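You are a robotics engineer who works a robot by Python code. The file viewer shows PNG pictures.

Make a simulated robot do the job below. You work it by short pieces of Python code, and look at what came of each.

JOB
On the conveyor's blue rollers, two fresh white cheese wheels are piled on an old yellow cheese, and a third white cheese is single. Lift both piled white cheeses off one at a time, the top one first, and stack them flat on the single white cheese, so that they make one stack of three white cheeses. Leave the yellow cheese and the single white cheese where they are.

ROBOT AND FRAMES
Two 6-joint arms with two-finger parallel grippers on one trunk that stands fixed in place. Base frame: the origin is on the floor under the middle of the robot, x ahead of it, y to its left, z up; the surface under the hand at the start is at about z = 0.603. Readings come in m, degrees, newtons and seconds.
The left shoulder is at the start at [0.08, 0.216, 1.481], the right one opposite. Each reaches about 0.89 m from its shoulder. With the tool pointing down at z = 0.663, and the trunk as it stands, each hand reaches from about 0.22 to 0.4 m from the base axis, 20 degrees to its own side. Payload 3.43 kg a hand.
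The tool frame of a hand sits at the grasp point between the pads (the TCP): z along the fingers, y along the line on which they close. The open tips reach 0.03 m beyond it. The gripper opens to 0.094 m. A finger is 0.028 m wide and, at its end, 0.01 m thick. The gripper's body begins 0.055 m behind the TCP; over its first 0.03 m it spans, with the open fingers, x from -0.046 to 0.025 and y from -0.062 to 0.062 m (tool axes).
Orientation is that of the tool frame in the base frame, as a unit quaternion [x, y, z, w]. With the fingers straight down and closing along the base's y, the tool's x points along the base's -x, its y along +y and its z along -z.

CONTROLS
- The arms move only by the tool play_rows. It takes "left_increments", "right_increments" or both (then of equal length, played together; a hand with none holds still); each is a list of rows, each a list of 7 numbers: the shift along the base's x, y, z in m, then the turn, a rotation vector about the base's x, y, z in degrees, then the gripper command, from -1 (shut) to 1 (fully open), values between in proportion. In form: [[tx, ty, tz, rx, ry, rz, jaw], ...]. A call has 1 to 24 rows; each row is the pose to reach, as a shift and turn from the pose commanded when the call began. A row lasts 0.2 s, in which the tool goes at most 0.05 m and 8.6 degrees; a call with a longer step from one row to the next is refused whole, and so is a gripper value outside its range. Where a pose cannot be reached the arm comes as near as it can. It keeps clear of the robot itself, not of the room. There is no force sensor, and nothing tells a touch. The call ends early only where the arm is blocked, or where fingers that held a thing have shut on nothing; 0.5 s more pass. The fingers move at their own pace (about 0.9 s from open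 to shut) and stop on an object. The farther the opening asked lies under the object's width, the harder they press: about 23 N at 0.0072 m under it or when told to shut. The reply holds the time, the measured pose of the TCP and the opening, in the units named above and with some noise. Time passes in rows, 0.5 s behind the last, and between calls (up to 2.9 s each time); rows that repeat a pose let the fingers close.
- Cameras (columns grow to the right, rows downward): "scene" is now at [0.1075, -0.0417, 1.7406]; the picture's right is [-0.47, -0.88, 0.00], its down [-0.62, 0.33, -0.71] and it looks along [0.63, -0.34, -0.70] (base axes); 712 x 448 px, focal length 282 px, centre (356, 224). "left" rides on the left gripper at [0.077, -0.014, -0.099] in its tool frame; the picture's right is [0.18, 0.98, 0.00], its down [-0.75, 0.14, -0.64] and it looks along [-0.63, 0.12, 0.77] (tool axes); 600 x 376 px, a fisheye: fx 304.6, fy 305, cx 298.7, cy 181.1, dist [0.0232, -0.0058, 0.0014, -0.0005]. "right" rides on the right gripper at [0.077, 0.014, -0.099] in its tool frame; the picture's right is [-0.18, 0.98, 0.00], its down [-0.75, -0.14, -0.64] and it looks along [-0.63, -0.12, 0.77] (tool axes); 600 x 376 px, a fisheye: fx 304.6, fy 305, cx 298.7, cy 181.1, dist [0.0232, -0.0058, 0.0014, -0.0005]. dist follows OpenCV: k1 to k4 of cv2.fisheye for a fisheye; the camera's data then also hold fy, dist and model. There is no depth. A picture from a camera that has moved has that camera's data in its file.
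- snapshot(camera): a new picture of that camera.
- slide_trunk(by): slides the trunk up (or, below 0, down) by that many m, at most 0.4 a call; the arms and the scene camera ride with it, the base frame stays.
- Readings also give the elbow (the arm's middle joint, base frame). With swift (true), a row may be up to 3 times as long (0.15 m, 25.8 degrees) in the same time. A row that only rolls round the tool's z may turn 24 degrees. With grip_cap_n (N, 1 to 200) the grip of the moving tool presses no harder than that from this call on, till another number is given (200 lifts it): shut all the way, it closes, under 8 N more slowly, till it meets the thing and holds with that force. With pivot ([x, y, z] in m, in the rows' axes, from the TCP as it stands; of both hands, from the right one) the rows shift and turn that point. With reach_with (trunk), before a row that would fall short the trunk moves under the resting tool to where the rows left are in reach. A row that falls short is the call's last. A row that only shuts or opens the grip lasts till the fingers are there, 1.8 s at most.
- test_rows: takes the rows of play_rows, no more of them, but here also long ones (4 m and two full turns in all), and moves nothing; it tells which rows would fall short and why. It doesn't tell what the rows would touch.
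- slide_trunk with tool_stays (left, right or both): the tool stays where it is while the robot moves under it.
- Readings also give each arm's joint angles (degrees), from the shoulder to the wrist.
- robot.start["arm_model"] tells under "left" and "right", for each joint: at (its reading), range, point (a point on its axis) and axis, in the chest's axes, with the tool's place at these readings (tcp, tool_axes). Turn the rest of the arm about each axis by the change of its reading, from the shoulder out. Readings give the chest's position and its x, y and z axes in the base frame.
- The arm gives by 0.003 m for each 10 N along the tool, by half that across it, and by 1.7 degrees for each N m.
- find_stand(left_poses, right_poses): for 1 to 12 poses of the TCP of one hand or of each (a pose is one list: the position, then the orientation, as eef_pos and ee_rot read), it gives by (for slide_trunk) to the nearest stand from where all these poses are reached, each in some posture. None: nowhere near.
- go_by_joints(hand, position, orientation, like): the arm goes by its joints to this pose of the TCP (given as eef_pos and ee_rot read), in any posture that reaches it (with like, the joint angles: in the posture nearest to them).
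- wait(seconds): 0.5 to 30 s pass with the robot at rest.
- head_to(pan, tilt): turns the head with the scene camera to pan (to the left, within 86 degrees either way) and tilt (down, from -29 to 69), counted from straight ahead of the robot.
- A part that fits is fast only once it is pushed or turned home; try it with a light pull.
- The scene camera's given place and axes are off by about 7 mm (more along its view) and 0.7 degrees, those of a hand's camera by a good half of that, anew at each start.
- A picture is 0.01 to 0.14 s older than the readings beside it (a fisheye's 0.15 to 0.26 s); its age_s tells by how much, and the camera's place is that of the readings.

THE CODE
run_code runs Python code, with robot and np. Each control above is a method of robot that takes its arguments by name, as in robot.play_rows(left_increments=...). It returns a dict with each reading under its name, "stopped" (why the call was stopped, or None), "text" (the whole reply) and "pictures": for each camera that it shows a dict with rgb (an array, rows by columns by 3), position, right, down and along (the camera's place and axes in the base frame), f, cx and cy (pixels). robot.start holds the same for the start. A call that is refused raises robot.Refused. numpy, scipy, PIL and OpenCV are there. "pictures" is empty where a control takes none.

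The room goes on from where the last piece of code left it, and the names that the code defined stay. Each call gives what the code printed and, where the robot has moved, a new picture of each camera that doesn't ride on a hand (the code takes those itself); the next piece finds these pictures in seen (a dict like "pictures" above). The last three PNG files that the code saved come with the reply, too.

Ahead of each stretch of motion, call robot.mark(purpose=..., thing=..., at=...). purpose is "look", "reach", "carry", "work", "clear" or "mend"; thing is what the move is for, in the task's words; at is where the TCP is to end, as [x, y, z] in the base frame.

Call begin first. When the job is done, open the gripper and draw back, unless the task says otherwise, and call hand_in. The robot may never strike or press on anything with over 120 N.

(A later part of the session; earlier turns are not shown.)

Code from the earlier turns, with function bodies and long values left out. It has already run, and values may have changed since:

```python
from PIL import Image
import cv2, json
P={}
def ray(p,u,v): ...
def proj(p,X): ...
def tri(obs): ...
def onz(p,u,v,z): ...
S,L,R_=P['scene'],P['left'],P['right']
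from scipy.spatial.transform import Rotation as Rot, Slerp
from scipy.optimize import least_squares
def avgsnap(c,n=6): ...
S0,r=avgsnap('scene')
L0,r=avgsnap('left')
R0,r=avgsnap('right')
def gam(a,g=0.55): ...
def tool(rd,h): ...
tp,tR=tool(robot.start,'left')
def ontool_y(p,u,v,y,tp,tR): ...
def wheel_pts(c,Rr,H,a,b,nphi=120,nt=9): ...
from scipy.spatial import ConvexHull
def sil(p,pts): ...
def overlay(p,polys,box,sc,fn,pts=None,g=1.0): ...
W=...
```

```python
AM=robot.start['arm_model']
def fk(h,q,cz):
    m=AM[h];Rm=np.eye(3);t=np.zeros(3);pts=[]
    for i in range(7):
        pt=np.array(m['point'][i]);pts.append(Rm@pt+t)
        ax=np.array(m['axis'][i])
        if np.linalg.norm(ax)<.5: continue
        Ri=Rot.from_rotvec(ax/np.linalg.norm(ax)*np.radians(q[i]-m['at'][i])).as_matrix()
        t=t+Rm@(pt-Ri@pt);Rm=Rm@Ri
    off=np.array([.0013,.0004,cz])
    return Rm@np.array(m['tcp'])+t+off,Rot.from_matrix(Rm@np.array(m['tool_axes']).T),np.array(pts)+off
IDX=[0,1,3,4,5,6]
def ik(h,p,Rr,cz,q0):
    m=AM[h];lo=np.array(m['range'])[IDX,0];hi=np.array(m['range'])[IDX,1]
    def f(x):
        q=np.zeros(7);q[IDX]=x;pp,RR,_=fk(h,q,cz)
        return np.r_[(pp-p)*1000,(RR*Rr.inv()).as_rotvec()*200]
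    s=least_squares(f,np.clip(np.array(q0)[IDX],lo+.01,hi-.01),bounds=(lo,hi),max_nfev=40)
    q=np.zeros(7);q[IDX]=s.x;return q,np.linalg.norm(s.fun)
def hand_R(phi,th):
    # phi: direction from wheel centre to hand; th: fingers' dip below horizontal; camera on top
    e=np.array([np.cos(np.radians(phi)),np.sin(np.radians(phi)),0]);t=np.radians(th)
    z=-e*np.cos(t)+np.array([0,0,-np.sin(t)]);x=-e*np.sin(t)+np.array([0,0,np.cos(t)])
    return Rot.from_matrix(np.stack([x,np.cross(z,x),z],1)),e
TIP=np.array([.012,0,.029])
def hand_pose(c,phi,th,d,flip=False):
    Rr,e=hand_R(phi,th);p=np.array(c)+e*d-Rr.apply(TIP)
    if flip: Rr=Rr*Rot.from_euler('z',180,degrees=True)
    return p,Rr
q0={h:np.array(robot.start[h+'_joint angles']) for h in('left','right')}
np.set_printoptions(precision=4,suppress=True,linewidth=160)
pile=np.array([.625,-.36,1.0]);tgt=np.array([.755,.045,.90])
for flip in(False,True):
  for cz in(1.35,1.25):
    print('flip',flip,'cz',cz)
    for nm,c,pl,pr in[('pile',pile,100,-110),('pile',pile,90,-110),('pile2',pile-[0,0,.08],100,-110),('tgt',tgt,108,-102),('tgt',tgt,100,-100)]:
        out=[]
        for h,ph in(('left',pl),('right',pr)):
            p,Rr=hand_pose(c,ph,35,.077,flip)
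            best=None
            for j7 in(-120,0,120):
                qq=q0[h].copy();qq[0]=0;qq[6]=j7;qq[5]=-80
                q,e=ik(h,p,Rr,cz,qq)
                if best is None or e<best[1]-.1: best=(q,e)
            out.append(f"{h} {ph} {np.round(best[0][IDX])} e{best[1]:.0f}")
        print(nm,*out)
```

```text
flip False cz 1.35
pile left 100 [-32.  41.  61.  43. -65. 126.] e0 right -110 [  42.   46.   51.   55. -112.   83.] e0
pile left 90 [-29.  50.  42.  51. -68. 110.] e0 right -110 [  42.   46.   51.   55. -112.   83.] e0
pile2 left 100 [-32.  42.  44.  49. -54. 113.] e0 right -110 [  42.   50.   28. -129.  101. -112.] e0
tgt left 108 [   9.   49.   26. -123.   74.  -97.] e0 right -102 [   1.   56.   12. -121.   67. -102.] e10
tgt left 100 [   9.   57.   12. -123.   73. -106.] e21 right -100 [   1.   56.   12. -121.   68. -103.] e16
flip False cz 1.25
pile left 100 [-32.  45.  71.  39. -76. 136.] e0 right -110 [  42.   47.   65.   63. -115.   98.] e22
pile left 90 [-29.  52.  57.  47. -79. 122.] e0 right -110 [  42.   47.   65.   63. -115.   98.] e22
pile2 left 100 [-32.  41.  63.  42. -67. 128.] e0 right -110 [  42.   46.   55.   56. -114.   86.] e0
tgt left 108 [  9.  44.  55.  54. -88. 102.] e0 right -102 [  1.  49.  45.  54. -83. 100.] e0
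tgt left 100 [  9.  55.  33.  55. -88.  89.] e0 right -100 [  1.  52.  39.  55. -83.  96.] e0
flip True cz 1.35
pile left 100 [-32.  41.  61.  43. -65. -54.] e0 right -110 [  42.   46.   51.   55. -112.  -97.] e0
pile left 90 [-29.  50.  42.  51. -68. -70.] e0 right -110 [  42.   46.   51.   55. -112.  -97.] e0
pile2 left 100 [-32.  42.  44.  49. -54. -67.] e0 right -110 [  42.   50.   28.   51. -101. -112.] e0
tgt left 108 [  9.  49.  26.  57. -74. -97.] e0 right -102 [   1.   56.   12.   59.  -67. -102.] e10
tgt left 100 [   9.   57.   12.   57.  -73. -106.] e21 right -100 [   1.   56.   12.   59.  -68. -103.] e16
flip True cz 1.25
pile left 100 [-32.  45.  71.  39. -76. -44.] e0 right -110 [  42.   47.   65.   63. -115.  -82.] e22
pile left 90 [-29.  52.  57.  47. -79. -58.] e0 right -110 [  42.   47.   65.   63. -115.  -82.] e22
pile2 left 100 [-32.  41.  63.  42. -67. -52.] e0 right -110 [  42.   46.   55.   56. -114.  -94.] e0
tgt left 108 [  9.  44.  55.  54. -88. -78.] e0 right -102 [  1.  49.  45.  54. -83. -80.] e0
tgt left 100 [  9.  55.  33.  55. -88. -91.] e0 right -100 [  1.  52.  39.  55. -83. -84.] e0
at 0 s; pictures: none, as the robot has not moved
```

```python
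seed={'left':np.array([-10,45,0,55,50,-75,110.]),'right':np.array([20,48,0,50,55,-95,95.])}
def marg(h,c,ph,th,cz,d=.077):
    p,Rr=hand_pose(c,ph,th,d);q,e=ik(h,p,Rr,cz,seed[h]);return q,e
for th in(30,38,45):
  for cz in(1.22,1.27,1.32):
    print('th',th,'cz',cz)
    for nm,c,h,phs in[('pileHi',pile+[0,0,.03],'left',(90,100,110,120)),('pileLo',pile-[0,0,.08],'left',(90,100,110,120)),('pileHi',pile+[0,0,.03],'right',(-100,-110,-120,-130)),('tgt',tgt,'left',(95,100,105,110)),('tgt',tgt,'right',(-95,-100,-105,-110))]:
        o=[]
        for ph in phs:
            q,e=marg(h,c,ph,th,cz);o.append(f"{ph}:el{q[3]:.0f} w{q[5]:.0f}"+(' X' if e>.5 else '  '))
        print('  ',nm,h,*o)
```

```text
th 30 cz 1.22
   pileHi left 90:el62 w-81   100:el76 w-78   110:el86 w-75   120:el92 w-73  
   pileLo left 90:el51 w-71   100:el67 w-67   110:el78 w-62   120:el85 w-58  
   pileHi right -100:el2 w-115 X -110:el69 w-115 X -120:el82 w-115 X -130:el94 w-113  
   tgt left 95:el12 w-87 X 100:el36 w-90   105:el51 w-90   110:el62 w-88  
   tgt right -95:el16 w-83   -100:el43 w-85   -105:el55 w-83   -110:el65 w-81  
th 30 cz 1.27
   pileHi left 90:el58 w-77   100:el73 w-73   110:el83 w-70   120:el90 w-67  
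   pileLo left 90:el41 w-66   100:el60 w-62   110:el72 w-56   120:el79 w-51  
   pileHi right -100:el2 w-112 X -110:el64 w-115 X -120:el78 w-115 X -130:el91 w-110  
   tgt left 95:el12 w-83 X 100:el12 w-82 X 105:el40 w-85   110:el53 w-83  
   tgt right -95:el12 w-77 X -100:el28 w-79   -105:el46 w-79   -110:el57 w-77  
th 30 cz 1.32
   pileHi left 90:el52 w-72   100:el68 w-68   110:el79 w-64   120:el86 w-60  
   pileLo left 90:el18 w-58   100:el51 w-56   110:el64 w-49   120:el71 w-43  
   pileHi right -100:el25 w-115 X -110:el56 w-115 X -120:el73 w-112   -130:el87 w-107  
   tgt left 95:el12 w-78 X 100:el12 w-77 X 105:el12 w-75 X 110:el41 w-78  
   tgt right -95:el12 w-72 X -100:el12 w-71 X -105:el29 w-72   -110:el45 w-71  
th 38 cz 1.22
   pileHi left 90:el60 w-86   100:el74 w-85   110:el83 w-83   120:el89 w-82  
   pileLo left 90:el51 w-76   100:el66 w-73   110:el77 w-70   120:el83 w-68  
   pileHi right -100:el2 w-115 X -110:el73 w-115 X -120:el85 w-115 X -130:el96 w-115 X
   tgt left 95:el17 w-89   100:el42 w-93   105:el55 w-92   110:el64 w-91  
   tgt right -95:el29 w-86   -100:el46 w-88   -105:el57 w-87   -110:el66 w-85  
th 38 cz 1.27
   pileHi left 90:el57 w-82   100:el71 w-80   110:el81 w-78   120:el87 w-76  
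   pileLo left 90:el42 w-70   100:el60 w-67   110:el71 w-64   120:el78 w-61  
   pileHi right -100:el13 w-115 X -110:el68 w-115 X -120:el82 w-115 X -130:el93 w-115  
   tgt left 95:el12 w-82 X 100:el29 w-86   105:el46 w-87   110:el57 w-86  
   tgt right -95:el12 w-77 X -100:el36 w-81   -105:el50 w-81   -110:el59 w-80  
th 38 cz 1.32
   pileHi left 90:el52 w-77   100:el67 w-74   110:el77 w-72   120:el84 w-69  
   pileLo left 90:el26 w-61   100:el52 w-61   110:el64 w-57   120:el71 w-53  
   pileHi right -100:el30 w-115 X -110:el62 w-115 X -120:el77 w-115   -130:el90 w-111  
   tgt left 95:el12 w-77 X 100:el12 w-76 X 105:el32 w-80   110:el47 w-80  
   tgt right -95:el12 w-72 X -100:el12 w-71 X -105:el37 w-75   -110:el50 w-74  
th 45 cz 1.22
   pileHi left 90:el56 w-90   100:el70 w-90   110:el79 w-89   120:el85 w-89  
   pileLo left 90:el49 w-79   100:el64 w-78   110:el74 w-77   120:el80 w-75  
   pileHi right -100:el2 w-114 X -110:el75 w-115 X -120:el88 w-115 X -130:el98 w-115 X
   tgt left 95:el29 w-92   100:el46 w-95   105:el56 w-95   110:el65 w-94  
   tgt right -95:el34 w-89   -100:el48 w-90   -105:el58 w-90   -110:el66 w-89  
th 45 cz 1.27
   pileHi left 90:el54 w-85   100:el68 w-85   110:el78 w-84   120:el83 w-83  
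   pileLo left 90:el41 w-73   100:el59 w-72   110:el69 w-70   120:el75 w-68  
   pileHi right -100:el15 w-115 X -110:el71 w-115 X -120:el85 w-115 X -130:el96 w-115 X
   tgt left 95:el12 w-82 X 100:el36 w-88   105:el49 w-89   110:el59 w-89  
   tgt right -95:el12 w-77 X -100:el39 w-84   -105:el51 w-84   -110:el60 w-83  
th 45 cz 1.32
   pileHi left 90:el50 w-80   100:el65 w-80   110:el75 w-78   120:el81 w-77  
   pileLo left 90:el26 w-64   100:el51 w-65   110:el62 w-63   120:el69 w-61  
   pileHi right -100:el36 w-115 X -110:el66 w-115 X -120:el81 w-115 X -130:el92 w-115  
   tgt left 95:el12 w-77 X 100:el12 w-76 X 105:el38 w-82   110:el50 w-82  
   tgt right -95:el12 w-72 X -100:el18 w-73   -105:el41 w-77   -110:el52 w-77
at 0 s; pictures: none, as the robot has not moved
```

```python
VIEWS=[]
def grab(rd,n=6):
    v={'rd':rd}
    for c in('scene','left','right'): v[c],_=avgsnap(c,n)
    VIEWS.append(v);return v
VIEWS.append({'rd':robot.start,'scene':S0,'left':L0,'right':R0})
pL,_=hand_pose(pile,90,32,.077)
robot.mark(purpose='reach',thing='top white cheese',at=[float(x) for x in pL])
rd=robot.slide_trunk(by=-0.19)
print(rd['text'])
v=grab(rd)
Image.fromarray(v['scene']['rgb']).resize((1424,896),Image.BICUBIC).save('a.png')
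Image.fromarray(v['left']['rgb']).resize((1200,752),Image.BICUBIC).save('l.png')
Image.fromarray(v['right']['rgb']).resize((1200,752),Image.BICUBIC).save('r.png')
```

```text
time_s: 2.8
left_eef_pos: [0.6829, 0.2141, 0.9814]
left_ee_rot: [-0.001, 1.0, 0.0, 0.001]
left_opening: 0.094
left_joint angles: [0.0, 49.5, 0.0, 65.7, 0.0, -115.2, 0.1]
left_elbow: [0.3812, 0.2155, 1.0841]
right_eef_pos: [0.3443, -0.7779, 0.9721]
right_ee_rot: [0.0, 1.0, 0.0, 0.001]
right_opening: 0.094
right_joint angles: [64.8, 52.5, 0.0, 58.2, 0.0, -110.8, -64.8]
right_elbow: [0.2112, -0.4979, 1.1014]
trunk travel left (down, up): [-0.622, 0.218]
chest position: [-0.0007, -0.0007, 1.2918]
chest axes: [[1.0, 0.0, 0.0], [0.0, 1.0, 0.0], [0.0, 0.0, 1.0]]
head pan, tilt: [-28.3, 44.6]
at 3 s; pictures: scene, a.png, l.png, r.png
```

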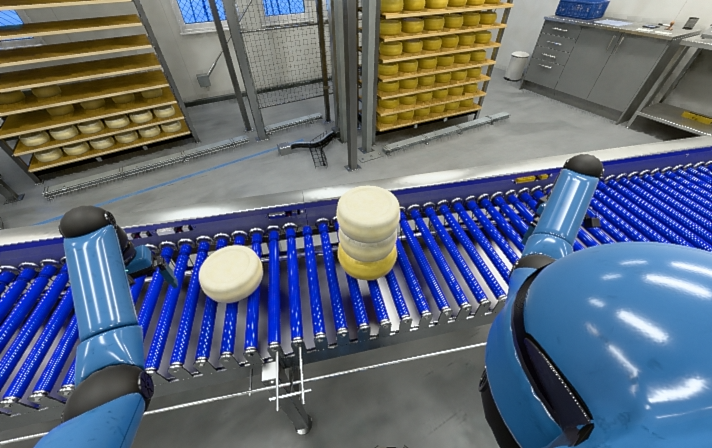

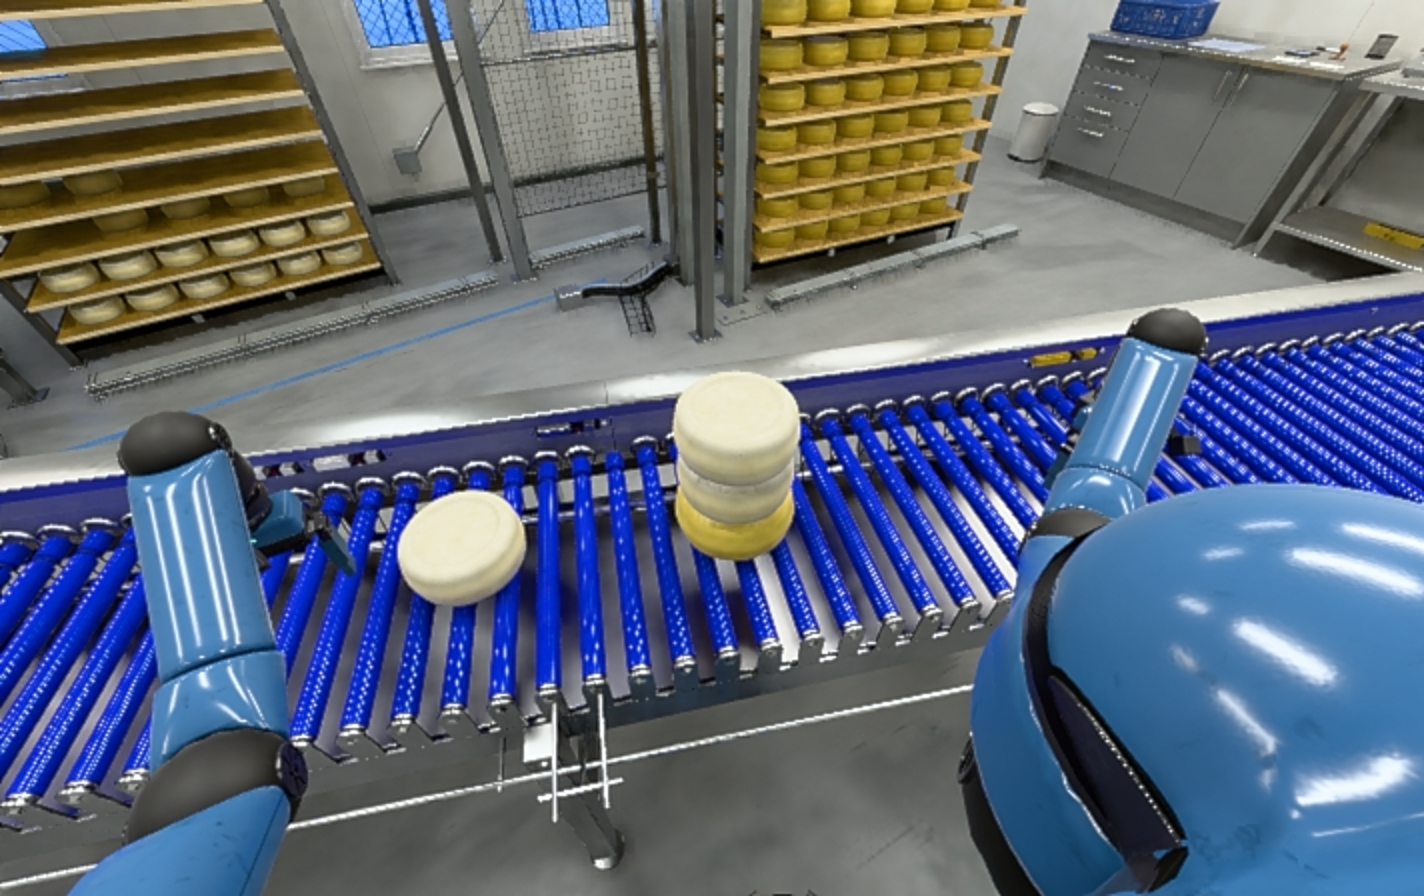

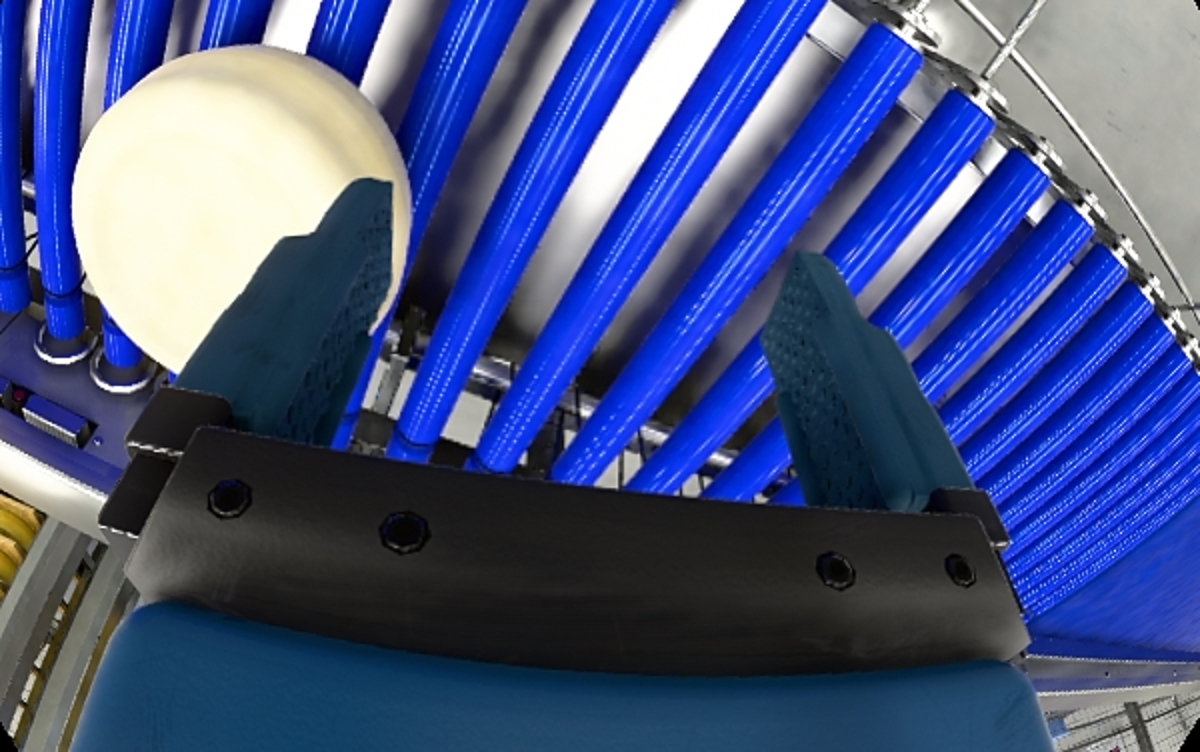

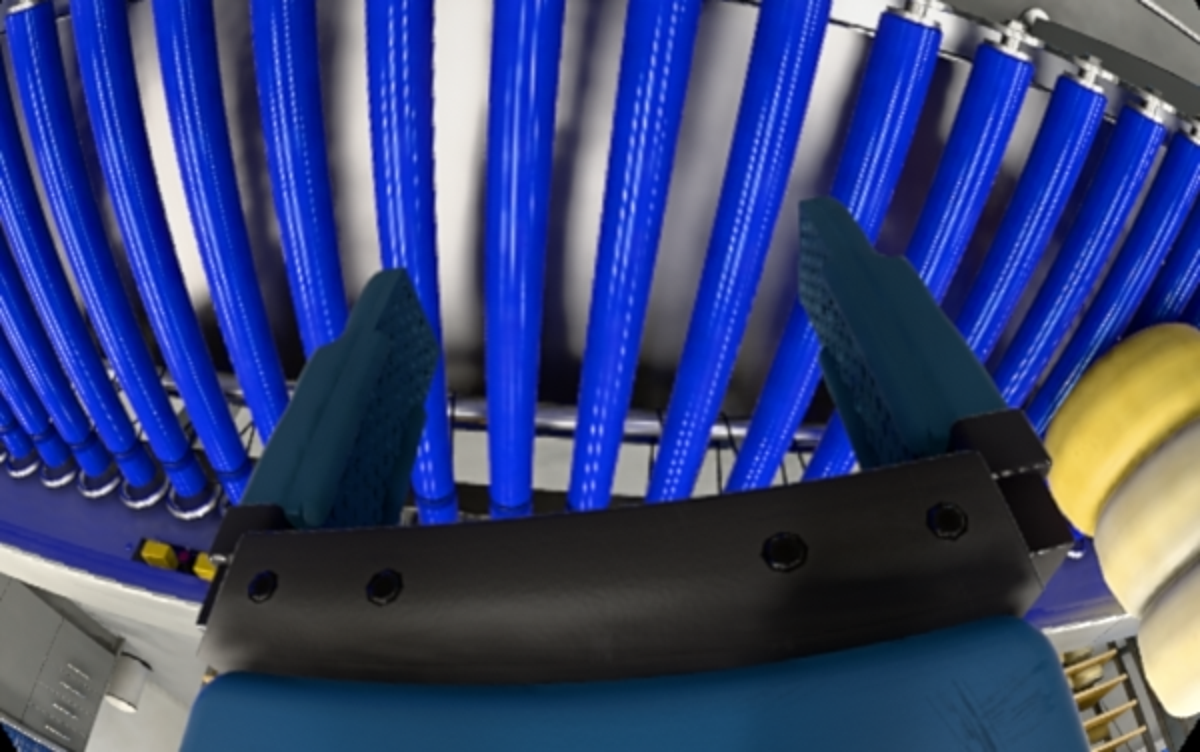

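```python
def cp(pts,x0,y0,s): return np.array(pts,float)/s+[x0,y0]-.5+.5/s
MAN={
(0,'scene','single'):cp([(183,645),(215,545),(290,487),(380,473),(470,510),(510,605),(480,695),(400,770),(320,787),(230,750)],190,200,6),
(0,'scene','top'):cp([(898,330),(920,245),(1000,185),(1060,177),(1150,197),(1210,262),(1229,335),(1063,490)],190,200,6),
(0,'scene','mid'):cp([(1063,577),(960,535),(1165,535),(910,430),(1214,430)],190,200,6),
(0,'scene','yel'):cp([(903,510),(940,610),(1060,660),(1170,615),(1215,510)],190,200,6),
(0,'left','single'):cp([(595,270),(630,130),(700,62),(1050,17),(1150,140),(1186,270),(1150,420),(1050,520),(750,545),(650,450),(610,370)],0,0,5),
(0,'left','yel'):cp([(130,10),(90,100),(10,168)],0,0,5),
(0,'right','yel'):cp([(228,440),(260,320),(340,215),(490,143),(600,170),(690,230),(730,295)],440,80,6),
(0,'right','mid'):cp([(357,600),(400,480),(500,365),(650,298),(780,345),(860,430)],440,80,6),
(0,'right','top'):cp([(480,810),(540,665),(680,520),(820,465),(900,485),(520,970),(650,1083),(800,1040),(920,955)],440,80,6),
(1,'scene','single'):cp([(398,555),(425,503),(475,490),(515,510),(526,545),(500,588),(450,606),(412,590)],0,0,2),
(1,'scene','top'):cp([(673,425),(690,385),(735,372),(782,385),(800,425),(735,485)],0,0,2),
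(1,'scene','mid'):cp([(735,524)],0,0,2),
(1,'scene','yel'):cp([(735,560),(676,510),(794,510)],0,0,2),
(1,'left','single'):cp([(73,205),(105,110),(170,60),(250,44),(340,70),(395,140),(412,220),(100,310),(165,368)],0,0,2),
(1,'right','yel'):cp([(1046,440),(1090,370),(1170,323),(1075,525)],0,0,2),
(1,'right','mid'):cp([(1095,535),(1130,465),(1190,425),(1115,595)],0,0,2),
(1,'right','top'):cp([(1138,640),(1165,590),(1150,695),(1185,716)],0,0,2),
}
# fixed points of the gripper: tip corners (-y top, -y bottom, +y top, +y bottom), screws (-y2,-y1,y1,y2)
FIX={'left':np.vstack([cp([(812,128),(815,420)],60,70,6),cp([(352,97),(243,350)],340,110,6),cp([(229,497),(404,532),(835,570),(960,569)],0,0,2)]),
     'right':cp([(405,268),(439,352),(800,201),(799,297),(262,586),(384,586),(784,551),(946,521)],0,0,2)}
def orth(M):
    u,s_,vt=np.linalg.svd(M);return u@vt
CT={}
for h,sg in(('left',-1),('right',1)):
    Ms=[];ps=[]
    for v in VIEWS:
        tp,tR=tool(v['rd'],h);p=v[h]
        Ms.append(tR.inv().apply(np.array([p['right'],p['down'],p['along']])));ps.append(tR.inv().apply(p['position']-tp))
    M=orth(np.mean(Ms,0));print(h,np.mean(ps,0),M)
    CT[h]=dict(VIEWS[0][h],position=np.array([.077,sg*.0143,-.099]),right=M[0],down=M[1],along=M[2])
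def corr(p,c,dp=None):
    M=np.array([p['right'],p['down'],p['along']]);q=dict(p)
    q['position']=p['position']+c[:3]@M+(0 if dp is None else dp);M2=Rot.from_rotvec(c[3:]).as_matrix().T@M
    q['right'],q['down'],q['along']=M2;return q
PR={'scene':(np.zeros(6),np.r_[.004,.004,.007,[np.radians(.5)]*3]),
 'left':(np.zeros(6),np.r_[.0025,.0025,.004,[np.radians(.3)]*3]),
 'right':(np.zeros(6),np.r_[.0025,.0025,.004,[np.radians(.3)]*3]),
 'single':(np.array([.755,.045]),np.ones(2)),'yel':(np.array([.62,-.36]),np.ones(2)),'mid':(np.array([.62,-.36]),np.ones(2)),'top':(np.array([.62,-.36]),np.ones(2)),
 'z0':(np.array([.79]),np.ones(1)),'W':(np.array([.09,.08,.025,.03]),np.array([1,1,.01,.006])),'Y':(np.array([.095,.085,.025,.035]),np.array([1,1,.01,.006])),
 'tip':(np.array([.013,.029]),np.array([.002,.0015])),'scr':(np.array([.025,-.065,.022,.045]),np.array([.002,.02,.02,.02]))}
X={k:v[0].copy() for k,v in PR.items()}
def wheel(X,n,vi=0):
    z0=X['z0'][0];H=X['W'][1];HY=X['Y'][1]
    if n=='yel': return np.r_[X[n],z0+HY/2],X['Y']
    if len(X[n])==3: return X[n],X['W']
    z={'single':z0+H/2,'mid':z0+HY+H/2,'top':z0+HY+1.5*H,'top2':z0+1.5*H,'mid2':z0+2.5*H}[n]
    return np.r_[X[n],z],X['W']
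def cam(X,vi,c): return corr(VIEWS[vi][c],X[c],X.get(('dp',vi,c)))
def fixpts(X):
    a,z=X['tip'];xs,zs,y1,y2=X['scr']
    return np.array([[a,-.047,z],[-a,-.047,z],[a,.047,z],[-a,.047,z],[xs,-y2,zs],[xs,-y1,zs],[xs,y1,zs],[xs,y2,zs]])
EXTRA=[]
def resid(X,OBS,sig,det=False):
    out={}
    for (vi,c,n),pts in OBS.items():
        cc,sh=wheel(X,n);_,eq=sil(cam(X,vi,c),wheel_pts(cc,*sh,nphi=72,nt=7))
        out[(vi,c,n)]=(pts@eq[:,:2].T+eq[:,2]).max(1)/sig/max(1,np.sqrt(len(pts)/12))
    for h in FIX: out[h]=((proj(corr(CT[h],X[h]),fixpts(X))-FIX[h])/np.array([1.5]*4+[.7]*4)[:,None]).ravel()
    for i,f in enumerate(EXTRA): out['ex',i]=f(X)
    out['prior']=np.concatenate([(X[k]-PR[k][0])/PR[k][1] for k in PR])
    return out if det else np.concatenate(list(out.values()))
def solve(X,OBS,sig=1.,keys=None,show=True):
    for (vi,c,n) in OBS:
        if ('dp',vi,c) not in PR: PR['dp',vi,c]=(np.zeros(3),np.ones(3)*.0007)
        X.setdefault(('dp',vi,c),np.zeros(3))
    keys=keys or list(PR)
    def un(x):
        Y=dict(X);i=0
        for k in keys: Y[k]=x[i:i+len(X[k])];i+=len(X[k])
        return Y
    s=least_squares(lambda x:resid(un(x),OBS,sig),np.concatenate([X[k] for k in keys]),x_scale=.003,loss='soft_l1',f_scale=2.,max_nfev=25)
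    Y=un(s.x);sd=un(np.sqrt(np.diag(np.linalg.pinv(s.jac.T@s.jac))))
    if show:
        for k in keys:
            if isinstance(k,str): print(k,Y[k],'+-',sd[k])
        print({k:round(float(np.sqrt(np.mean(v**2))),2) for k,v in resid(Y,OBS,sig,True).items()})
    return Y
import time;t=time.time()
X=solve(X,MAN,.7);print(time.time()-t)
print(resid(X,MAN,.7,True)['left'],resid(X,MAN,.7,True)['right'])
```

```text
left [ 0.0763 -0.0134 -0.1003] [[ 0.1837  0.983   0.0003]
 [-0.7543  0.1411 -0.6412]
 [-0.6303  0.1176  0.7674]]
right [ 0.0767  0.0159 -0.0996] [[-0.1831  0.9831 -0.0003]
 [-0.7551 -0.1409 -0.6403]
 [-0.6296 -0.117   0.7681]]
scene [ 0.0011 -0.0019 -0.0001  0.0059  0.0047  0.0108] +- [0.0034 0.0034 0.0029 0.0038 0.0036 0.0039]
left [0.0011 0.0018 0.008  0.0013 0.0034 0.0016] +- [0.0004 0.0009 0.0012 0.0034 0.0032 0.0021]
right [-0.0019 -0.0015  0.0037 -0.0005 -0.0008  0.0009] +- [0.0004 0.0009 0.0013 0.0034 0.003  0.0022]
single [0.7656 0.0459] +- [0.0014 0.0011]
yel [ 0.6283 -0.3691] +- [0.0019 0.0015]
mid [ 0.6285 -0.3691] +- [0.0021 0.0015]
top [ 0.6294 -0.3692] +- [0.002  0.0014]
z0 [0.7802] +- [0.0021]
W [0.0919 0.0838 0.015  0.0381] +- [0.0005 0.0011 0.0016 0.0042]
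Y [0.098  0.0933 0.0322 0.0351] +- [0.0009 0.0021 0.0053 0.0041]
tip [0.0131 0.0282] +- [0.0003 0.0013]
scr [ 0.0247 -0.0646  0.0207  0.0377] +- [0.0012 0.0015 0.0005 0.0009]
{(0, 'scene', 'single'): 0.5, (0, 'scene', 'top'): 0.4, (0, 'scene', 'mid'): 0.56, (0, 'scene', 'yel'): 0.26, (0, 'left', 'single'): 1.2, (0, 'left', 'yel'): 0.29, (0, 'right', 'yel'): 0.81, (0, 'right', 'mid'): 0.3, (0, 'right', 'top'): 0.55, (1, 'scene', 'single'): 0.76, (1, 'scene', 'top'): 0.55, (1, 'scene', 'mid'): 0.2, (1, 'scene', 'yel'): 0.38, (1, 'left', 'single'): 1.45, (1, 'right', 'yel'): 0.78, (1, 'right', 'mid'): 2.19, (1, 'right', 'top'): 1.94, 'left': 0.4, 'right': 0.3, 'prior': 0.57}
7.78469181060791
[ 0.6108  0.3917  0.1933  0.6438  0.0226 -0.4264  0.1217  0.2285  0.1623  0.7527 -0.2805 -0.6017 -0.2288 -0.3252  0.2605  0.1388] [ 0.0238 -0.2616  0.3789 -0.6121 -0.064   0.3868  0.283  -0.2526 -0.0128  0.0452 -0.0506  0.4673 -0.2311  0.1466  0.0307 -0.5374]
at 3 s; pictures: none, as the robot has not moved
```

```python
from scipy.ndimage import map_coordinates, gaussian_filter1d
print([robot.snapshot(camera='left')['pictures']['left']['position'] for _ in range(3)])
def edges(X,vi,c,n,names,w=4,step=4):
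    p=cam(X,vi,c);img=VIEWS[vi][c]['rgb'].astype(float);Hh,Ww=img.shape[:2]
    cc,sh=wheel(X,n)
    if (cc-p['position'])@p['along']<0.02: return np.zeros((0,2))
    poly,eq=sil(p,wheel_pts(cc,*sh))
    others=[]
    for m in names:
        if m!=n:
            c2,s2=wheel(X,m)
            if (c2-p['position'])@p['along']>0.02: others.append(sil(p,wheel_pts(c2,*s2))[1])
    pl=np.vstack([poly,poly[:1]]);sl=np.r_[0,np.cumsum(np.linalg.norm(np.diff(pl,axis=0),axis=1))]
    out=[]
    for s_ in np.arange(0,sl[-1],step):
        q=np.array([np.interp(s_,sl,pl[:,0]),np.interp(s_,sl,pl[:,1])]);nn=eq[np.argmax(eq[:,:2]@q+eq[:,2]),:2]
        if not(w+4<q[0]<Ww-w-5 and w+4<q[1]<Hh-w-5): continue
        if any((e[:,:2]@q+e[:,2]).max()<2.5 for e in others): continue
        t=np.arange(-w-3,w+3.01,.25);pp=q+t[:,None]*nn
        pr=np.stack([map_coordinates(img[...,k],[pp[:,1],pp[:,0]],order=1) for k in range(3)],1)
        g=gaussian_filter1d(pr[:,0],2,order=1);g[:12]=0;g[-12:]=0;i=np.argmin(g)
        if i<=12 or i>=len(t)-13: continue
        ins,ou=pr[i-10],pr[i+10]
        if not(ins[0]>110 and ins[0]>=ins[2]-12 and ins[0]-ou[0]>60): continue
        if not(ou[2]>ou[1]+25 ): continue
        mid=(ins[0]+ou[0])/2;seg=pr[i-10:i+11,0];j=np.argmax(seg<mid)
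        tt=t[i-10+j-1]+.25*(seg[j-1]-mid)/(seg[j-1]-seg[j]);out.append(q+tt*nn)
    return np.array(out).reshape(-1,2)
NM={0:['single','yel','mid','top'],1:['single','yel','mid','top']}
def autoobs(X,vis,w=4):
    O={}
    for vi in vis:
        for c in('scene','left','right'):
            for n in NM[vi]:
                e=edges(X,vi,c,n,NM[vi],w,2 if c=='scene' else 5)
                if len(e)>2: O[vi,c,n]=e
    return O
def merge(A,B):
    O=dict(A)
    for k,v in B.items(): O[k]=np.vstack([O[k],v]) if k in O else v
    return O
OBS=merge(autoobs(X,[0,1]),{k:v for k,v in MAN.items() if k[2]!='single'})
X=solve(X,OBS,.6)
def show(vi,c,box,sc,fn,O=None):
    O=O or OBS
    p=cam(X,vi,c);pts=[v for k,v in O.items() if k[:2]==(vi,c)]
    overlay(p,[sil(p,wheel_pts(wheel(X,n)[0],*wheel(X,n)[1]))[0] for n in NM[vi] if (wheel(X,n)[0]-p['position'])@p['along']>.02],box,sc,fn,np.vstack(pts) if pts else None)
show(1,'scene',(180,170,420,320),6,'a.png');show(1,'left',(0,0,260,200),5,'l.png');show(1,'right',(480,150,600,376),5,'r.png')
```

```text
[array([0.6068, 0.2014, 1.0807]), array([0.6068, 0.2014, 1.0807]), array([0.6068, 0.2014, 1.0807])]
scene [ 0.0012 -0.0019  0.0026  0.0054  0.0049  0.0128] +- [0.0032 0.0033 0.0023 0.0036 0.0033 0.0032]
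left [ 0.001   0.0016  0.0079 -0.0006  0.004   0.0009] +- [0.0004 0.0009 0.0012 0.0032 0.0031 0.002 ]
right [-0.002  -0.0016  0.0036 -0.0009  0.0004  0.0006] +- [0.0004 0.0009 0.0013 0.0031 0.0028 0.0022]
single [0.7673 0.0452] +- [0.0013 0.0009]
yel [ 0.6285 -0.3685] +- [0.0018 0.0012]
mid [ 0.6285 -0.3685] +- [0.0019 0.0013]
top [ 0.629  -0.3685] +- [0.0018 0.0011]
z0 [0.7786] +- [0.0019]
W [0.0921 0.0836 0.0146 0.0383] +- [0.0004 0.0008 0.0011 0.0034]
Y [0.0983 0.0957 0.04   0.0337] +- [0.0007 0.0016 0.0043 0.0023]
tip [0.0131 0.0281] +- [0.0003 0.0013]
scr [ 0.0249 -0.0647  0.0206  0.0377] +- [0.0012 0.0015 0.0005 0.0009]
{(0, 'scene', 'single'): 0.45, (0, 'scene', 'yel'): 0.8, (0, 'scene', 'top'): 0.64, (0, 'left', 'single'): 0.3, (0, 'left', 'yel'): 0.38, (0, 'right', 'yel'): 0.61, (0, 'right', 'mid'): 0.43, (1, 'scene', 'single'): 0.42, (1, 'scene', 'yel'): 0.57, (1, 'scene', 'top'): 0.36, (1, 'left', 'single'): 0.34, (1, 'right', 'yel'): 1.42, (1, 'right', 'mid'): 1.81, (0, 'scene', 'mid'): 0.81, (0, 'right', 'top'): 0.55, (1, 'scene', 'mid'): 0.28, (1, 'right', 'top'): 2.29, 'left': 0.35, 'right': 0.29, 'prior': 0.65}
at 3 s; pictures: a.png, l.png, r.png
```

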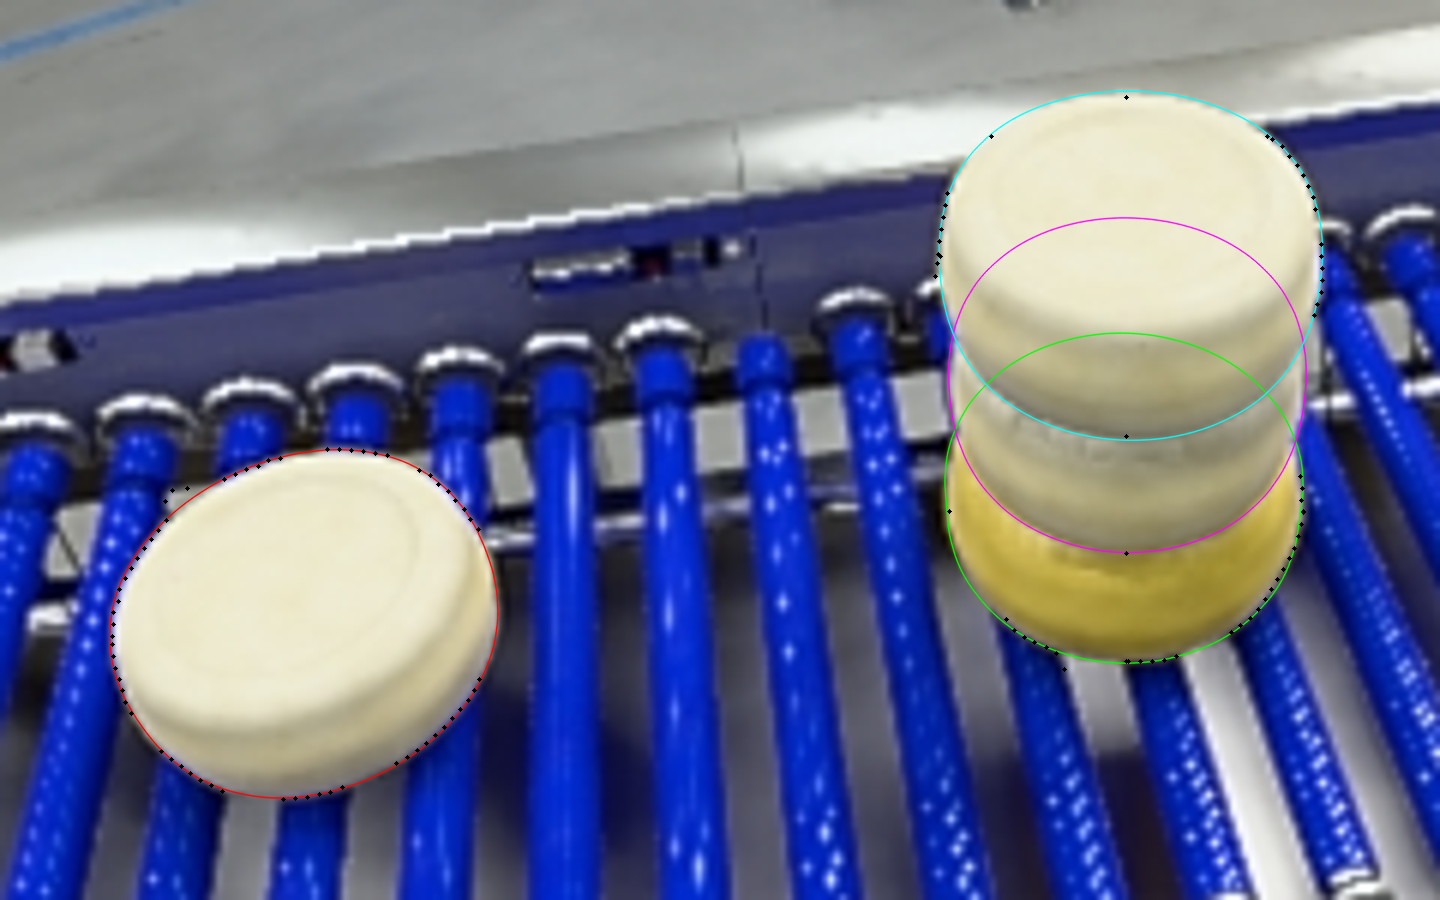

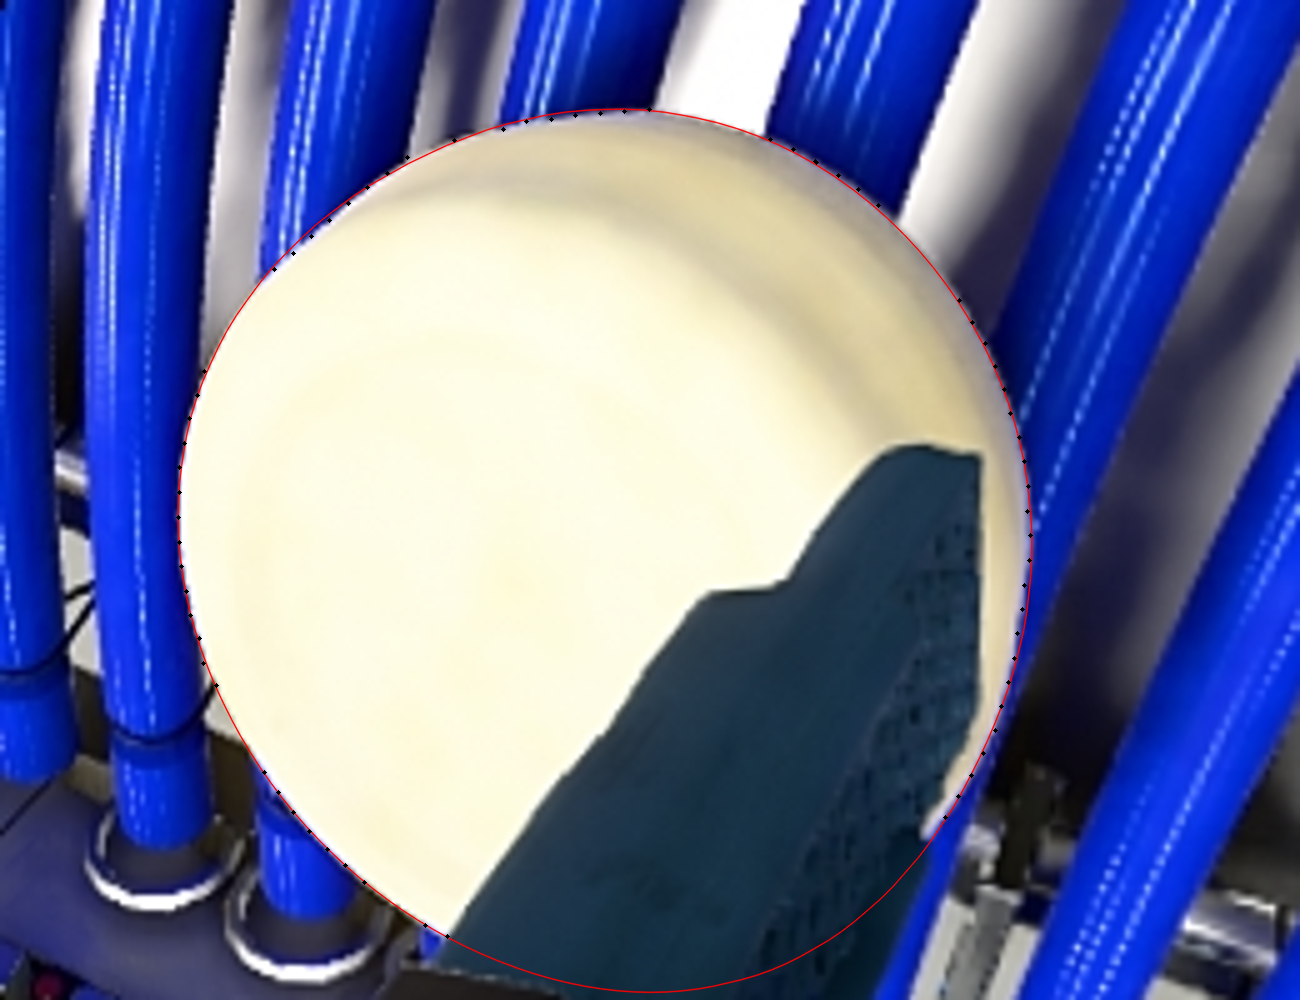

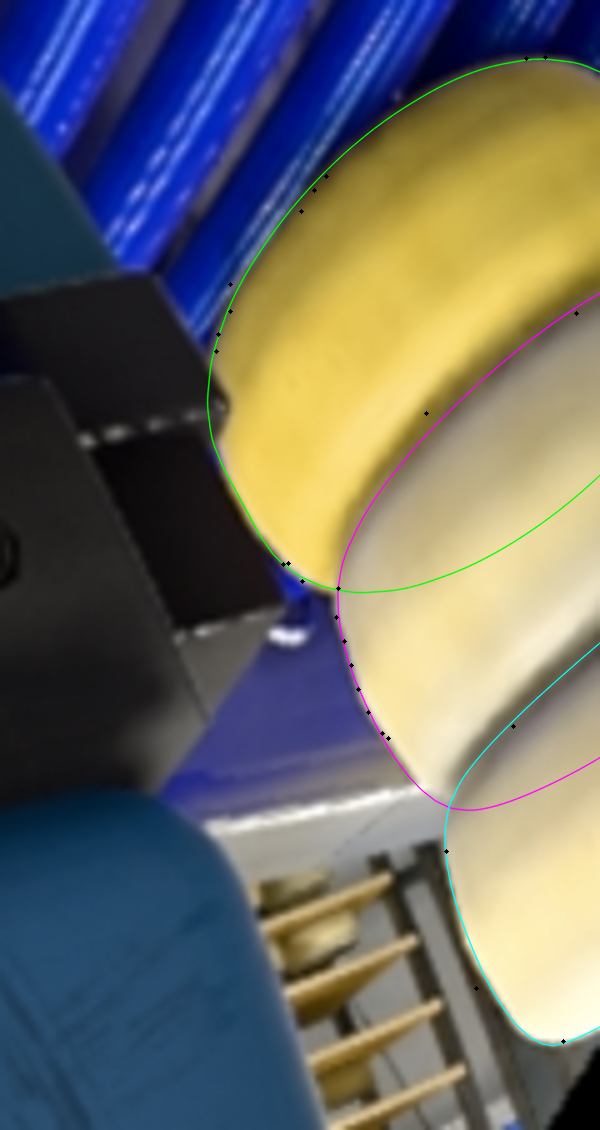

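```python
TIP=np.array([.013,0,.029]);CZ=1.291;TH=30
D0=np.sqrt(.0915**2-.047**2);print(D0)
ctop=wheel(X,'top')[0];cmid=wheel(X,'mid')[0];csin=wheel(X,'single')[0];H=X['W'][1];print(ctop,cmid,csin)
for nm,c,pl,pr in[('top',ctop,90,-125),('topHi',ctop+[0,0,.025],90,-125),('mid',cmid,90,-125),('mid',cmid,92,-120),('t1',csin+[0,0,H],109,-106),('t2',csin+[0,0,2*H],106,-102),('t2Hi',csin+[0,0,2*H+.03],106,-102)]:
    for d in(D0-.01,D0+.04):
        o=[]
        for h,ph in(('left',pl),('right',pr)):
            q,e=marg(h,c-[0,0,.006],ph,TH,CZ,d);o.append(f"{h} {np.round(q[IDX])} e{e:.0f}")
        print(nm,round(d,3),*o)
```

```text
0.07850636916836748
[ 0.629  -0.3685  0.9997] [ 0.6285 -0.3685  0.9161] [0.7673 0.0452 0.8204]
top 0.069 left [-29.  52.  45.  54. -69. 112.] e0 right [  44.   35.   78.   64. -109.  105.] e0
top 0.119 left [-25.  46.  56.  54. -75. 114.] e0 right [  50.   36.   74.   65. -112.  102.] e0
topHi 0.069 left [-29.  52.  49.  53. -71. 115.] e0 right [  44.   36.   80.   66. -110.  109.] e0
topHi 0.119 left [-25.  47.  59.  53. -78. 117.] e0 right [  50.   38.   77.   66. -114.  106.] e0
mid 0.069 left [-29.  60.  12.  65. -56.  89.] e1 right [  44.   32.   67.   61. -102.   93.] e0
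mid 0.119 left [-25.  47.  40.  59. -67. 100.] e0 right [  50.   34.   63.   61. -106.   89.] e0
mid 0.069 left [-30.  53.  28.  60. -58.  98.] e0 right [  44.   37.   58.   60. -105.   87.] e0
mid 0.119 left [-26.  44.  46.  57. -66. 104.] e0 right [  49.   40.   52.   59. -107.   83.] e0
t1 0.069 left [  9.  47.  37.  60. -78.  90.] e0 right [  1.  50.  32.  61. -73.  90.] e0
t1 0.119 left [ 13.  45.  42.  60. -83.  90.] e0 right [  5.  45.  40.  60. -79.  92.] e0
t2 0.069 left [  9.  49.  49.  59. -88. 100.] e0 right [  1.  52.  42.  59. -83. 100.] e0
t2 0.119 left [ 14.  48.  51.  60. -92.  99.] e0 right [  6.  50.  47.  59. -88.  99.] e0
t2Hi 0.069 left [  9.  49.  53.  59. -90. 104.] e0 right [  1.  52.  48.  59. -86. 104.] e0
t2Hi 0.119 left [ 14.  48.  55.  60. -95. 103.] e0 right [  6.  50.  51.  59. -90. 103.] e0
at 3 s; pictures: none, as the robot has not moved
```

```python
def ease(n,ramp=.25):
    t=np.linspace(0,1,1001);vv=np.minimum(1,np.minimum(t,1-t)/ramp);s=np.cumsum(vv);s/=s[-1]
    return np.interp(np.arange(1,n+1)/n,t,s)
CMD={'left':(np.array([.6832,.2153,.9803]),tool(rd,'left')[1]),'right':(np.array([.3440,-.7770,.9727]),tool(rd,'right')[1])}
def rows(h,path,jaw=1.):
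    p0,R0_=CMD[h]
    return [[*map(float,p-p0),*map(float,(Rr*R0_.inv()).as_rotvec(degrees=True)),jaw] for p,Rr in path]
def line(a,b,ss,bump=np.zeros(3)):
    sl=Slerp([0,1],Rot.concatenate([a[1],b[1]]))
    return [(a[0]+(b[0]-a[0])*s+4*s*(1-s)*np.array(bump),sl(min(s,1))) for s in ss]
def chk(h,path,rd,every=1):
    q=np.array(rd[h+'_joint angles']);prev=CMD[h]
    for i,(p,Rr) in enumerate(path):
        q,e=ik(h,p,Rr,rd['chest position'][2],q);pts=fk(h,q,rd['chest position'][2])[2]
        if i%every==0 or i==len(path)-1 or e>1: print(h,i,np.round(p,3),np.round(q[IDX]),'e%.0f'%e,'step %.3f %.1f'%(np.linalg.norm(p-prev[0]),np.degrees((Rr*prev[1].inv()).magnitude())),'elb',np.round(pts[3],2),'wr',np.round(pts[5],2))
        prev=(p,Rr)
DZ=np.array([0,0,-.006])
path={h:line(CMD[h],hand_pose(ctop+DZ,ph,TH,D0+.04),ease(21,.2)) for h,ph in(('left',90),('right',-125))}
for h in path: chk(h,path[h],rd,2)
print(robot.test_rows(left_increments=rows('left',path['left']),right_increments=rows('right',path['right']))['text'])
```

```text
left 0 [0.683 0.212 0.98 ] [  -0.   49.   65.    0. -115.    1.] e1 step 0.003 0.8 elb [0.38 0.21 1.08] wr [0.68 0.21 1.18]
left 1 [0.682 0.203 0.981] [  -1.   50.   64.    2. -115.    4.] e3 step 0.009 2.2 elb [0.38 0.21 1.09] wr [0.69 0.21 1.18]
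left 2 [0.68  0.187 0.981] [  -2.   51.   62.    4. -115.    8.] e6 step 0.016 3.7 elb [0.39 0.21 1.09] wr [0.69 0.2  1.18]
left 3 [0.677 0.166 0.982] [  -3.   52.   59.    7. -115.   15.] e9 step 0.022 5.2 elb [0.39 0.2  1.1 ] wr [0.7  0.19 1.18]
left 4 [0.674 0.14  0.983] [  -4.   54.   56.   11. -115.   22.] e10 step 0.026 6.2 elb [0.39 0.19 1.11] wr [0.71 0.17 1.18]
left 5 [0.671 0.114 0.984] [  -5.   55.   54.   15. -115.   30.] e9 step 0.026 6.2 elb [0.4  0.19 1.11] wr [0.71 0.16 1.18]
left 6 [0.667 0.089 0.985] [  -7.   55.   53.   19. -115.   38.] e6 step 0.026 6.2 elb [0.4  0.18 1.11] wr [0.71 0.14 1.18]
left 7 [0.664 0.063 0.986] [  -8.   55.   53.   23. -115.   45.] e2 step 0.026 6.2 elb [0.39 0.17 1.11] wr [0.71 0.13 1.17]
left 8 [0.661 0.037 0.987] [  -9.   54.   53.   28. -114.   53.] e0 step 0.026 6.2 elb [0.39 0.17 1.11] wr [0.7  0.12 1.17]
left 10 [ 0.654 -0.015  0.989] [ -11.   54.   52.   36. -109.   67.] e0 step 0.026 6.2 elb [0.39 0.15 1.11] wr [0.7  0.09 1.16]
left 12 [ 0.648 -0.066  0.991] [ -14.   52.   52.   43. -103.   80.] e0 step 0.026 6.2 elb [0.38 0.14 1.1 ] wr [0.69 0.06 1.15]
left 14 [ 0.642 -0.118  0.993] [-17.  50.  54.  48. -95.  92.] e0 step 0.026 6.2 elb [0.37 0.13 1.09] wr [0.67 0.03 1.13]
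left 16 [ 0.635 -0.169  0.995] [-21.  48.  55.  52. -86. 104.] e0 step 0.026 6.2 elb [0.36 0.11 1.08] wr [ 0.65 -0.    1.11]
left 18 [ 0.631 -0.206  0.996] [-24.  47.  56.  54. -78. 111.] e0 step 0.015 3.7 elb [0.34 0.1  1.07] wr [ 0.64 -0.03  1.1 ]
left 20 [ 0.629 -0.218  0.997] [-25.  46.  56.  54. -75. 114.] e0 step 0.003 0.7 elb [0.34 0.09 1.07] wr [ 0.63 -0.04  1.1 ]
right 0 [ 0.345 -0.775  0.973] [  65.   53.   58.    0. -111.  -64.] e0 step 0.003 1.0 elb [ 0.21 -0.5   1.1 ] wr [ 0.35 -0.78  1.18]
right 2 [ 0.357 -0.759  0.974] [  63.   54.   56.    0. -114.  -56.] e0 step 0.012 4.7 elb [ 0.22 -0.5   1.11] wr [ 0.36 -0.77  1.18]
right 3 [ 0.367 -0.744  0.975] [  62.   56.   51.    1. -115.  -49.] e5 step 0.017 6.6 elb [ 0.23 -0.5   1.12] wr [ 0.38 -0.78  1.18]
right 4 [ 0.378 -0.728  0.977] [  61.   60.   42.    3. -115.  -40.] e13 step 0.021 7.9 elb [ 0.24 -0.5   1.14] wr [ 0.4  -0.78  1.17]
right 5 [ 0.39  -0.711  0.978] [  60.   64.   33.    5. -115.  -32.] e16 step 0.021 7.9 elb [ 0.25 -0.51  1.16] wr [ 0.42 -0.79  1.17]
right 6 [ 0.402 -0.694  0.98 ] [  59.   67.   26.    8. -115.  -24.] e17 step 0.021 7.9 elb [ 0.26 -0.51  1.18] wr [ 0.43 -0.78  1.16]
right 7 [ 0.414 -0.677  0.981] [  58.   69.   20.   11. -115.  -16.] e17 step 0.021 7.9 elb [ 0.27 -0.51  1.2 ] wr [ 0.44 -0.78  1.16]
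right 8 [ 0.426 -0.66   0.983] [  57.   71.   16.   15. -115.   -8.] e17 step 0.021 7.9 elb [ 0.27 -0.51  1.21] wr [ 0.45 -0.78  1.15]
right 9 [ 0.438 -0.643  0.984] [  56.   77.    2.   18. -109.   -1.] e15 step 0.021 7.9 elb [ 0.28 -0.52  1.25] wr [ 0.45 -0.77  1.15]
right 10 [ 0.449 -0.626  0.986] [  56.   76.    2.   22. -111.    7.] e16 step 0.021 7.9 elb [ 0.28 -0.51  1.24] wr [ 0.46 -0.76  1.14]
right 11 [ 0.461 -0.609  0.987] [  55.   76.    2.   27. -111.   15.] e18 step 0.021 7.9 elb [ 0.29 -0.51  1.24] wr [ 0.46 -0.76  1.13]
right 12 [ 0.473 -0.592  0.988] [  54.   75.    2.   32. -112.   23.] e21 step 0.021 7.9 elb [ 0.29 -0.51  1.23] wr [ 0.47 -0.75  1.13]
right 13 [ 0.485 -0.575  0.99 ] [  54.   74.    2.   36. -112.   31.] e26 step 0.021 7.9 elb [ 0.29 -0.5   1.23] wr [ 0.47 -0.75  1.12]
right 14 [ 0.497 -0.558  0.991] [  53.   73.    2.   41. -111.   39.] e32 step 0.021 7.9 elb [ 0.3  -0.5   1.22] wr [ 0.48 -0.74  1.11]
right 15 [ 0.509 -0.541  0.993] [  52.   72.    2.   46. -110.   47.] e40 step 0.021 7.9 elb [ 0.3  -0.5   1.22] wr [ 0.48 -0.73  1.09]
right 16 [ 0.52  -0.524  0.994] [  51.   71.    2.   50. -109.   54.] e48 step 0.021 7.9 elb [ 0.3  -0.49  1.21] wr [ 0.49 -0.72  1.08]
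right 17 [ 0.53  -0.51   0.995] [  50.   70.    2.   53. -108.   60.] e56 step 0.017 6.6 elb [ 0.31 -0.49  1.21] wr [ 0.49 -0.71  1.08]
right 18 [ 0.537 -0.499  0.996] [  49.   70.    2.   56. -107.   64.] e61 step 0.012 4.7 elb [ 0.31 -0.48  1.2 ] wr [ 0.5  -0.7   1.07]
right 19 [ 0.542 -0.493  0.997] [  49.   70.    2.   57. -106.   66.] e65 step 0.007 2.8 elb [ 0.31 -0.48  1.2 ] wr [ 0.5  -0.7   1.07]
right 20 [ 0.543 -0.491  0.997] [  49.   70.    2.   57. -106.   67.] e66 step 0.002 0.9 elb [ 0.31 -0.48  1.2 ] wr [ 0.5  -0.7   1.06]
left hand would fall short: row 2, 3, 4, 5, 6, 7, 8, 9 (row 2: joint 5 at its end (1 is at the shoulder); short by 0.009 m and 2.0 degrees; another posture of the arm reaches the last pose; with reach_with the robot looks for a place from which the rows are in reach)
right hand would fall short: row 4, 5, 6, 7, 8, 9, 10, 11, 12, 13, 14, 15, 16, 17, 18, 19, 20, 21 (row 4: joint 5 at its end (1 is at the shoulder); short by 0.009 m and 3.0 degrees; another posture of the arm reaches the last pose; with reach_with the robot looks for a place from which the rows are in reach)
at 3 s; pictures: scene
```

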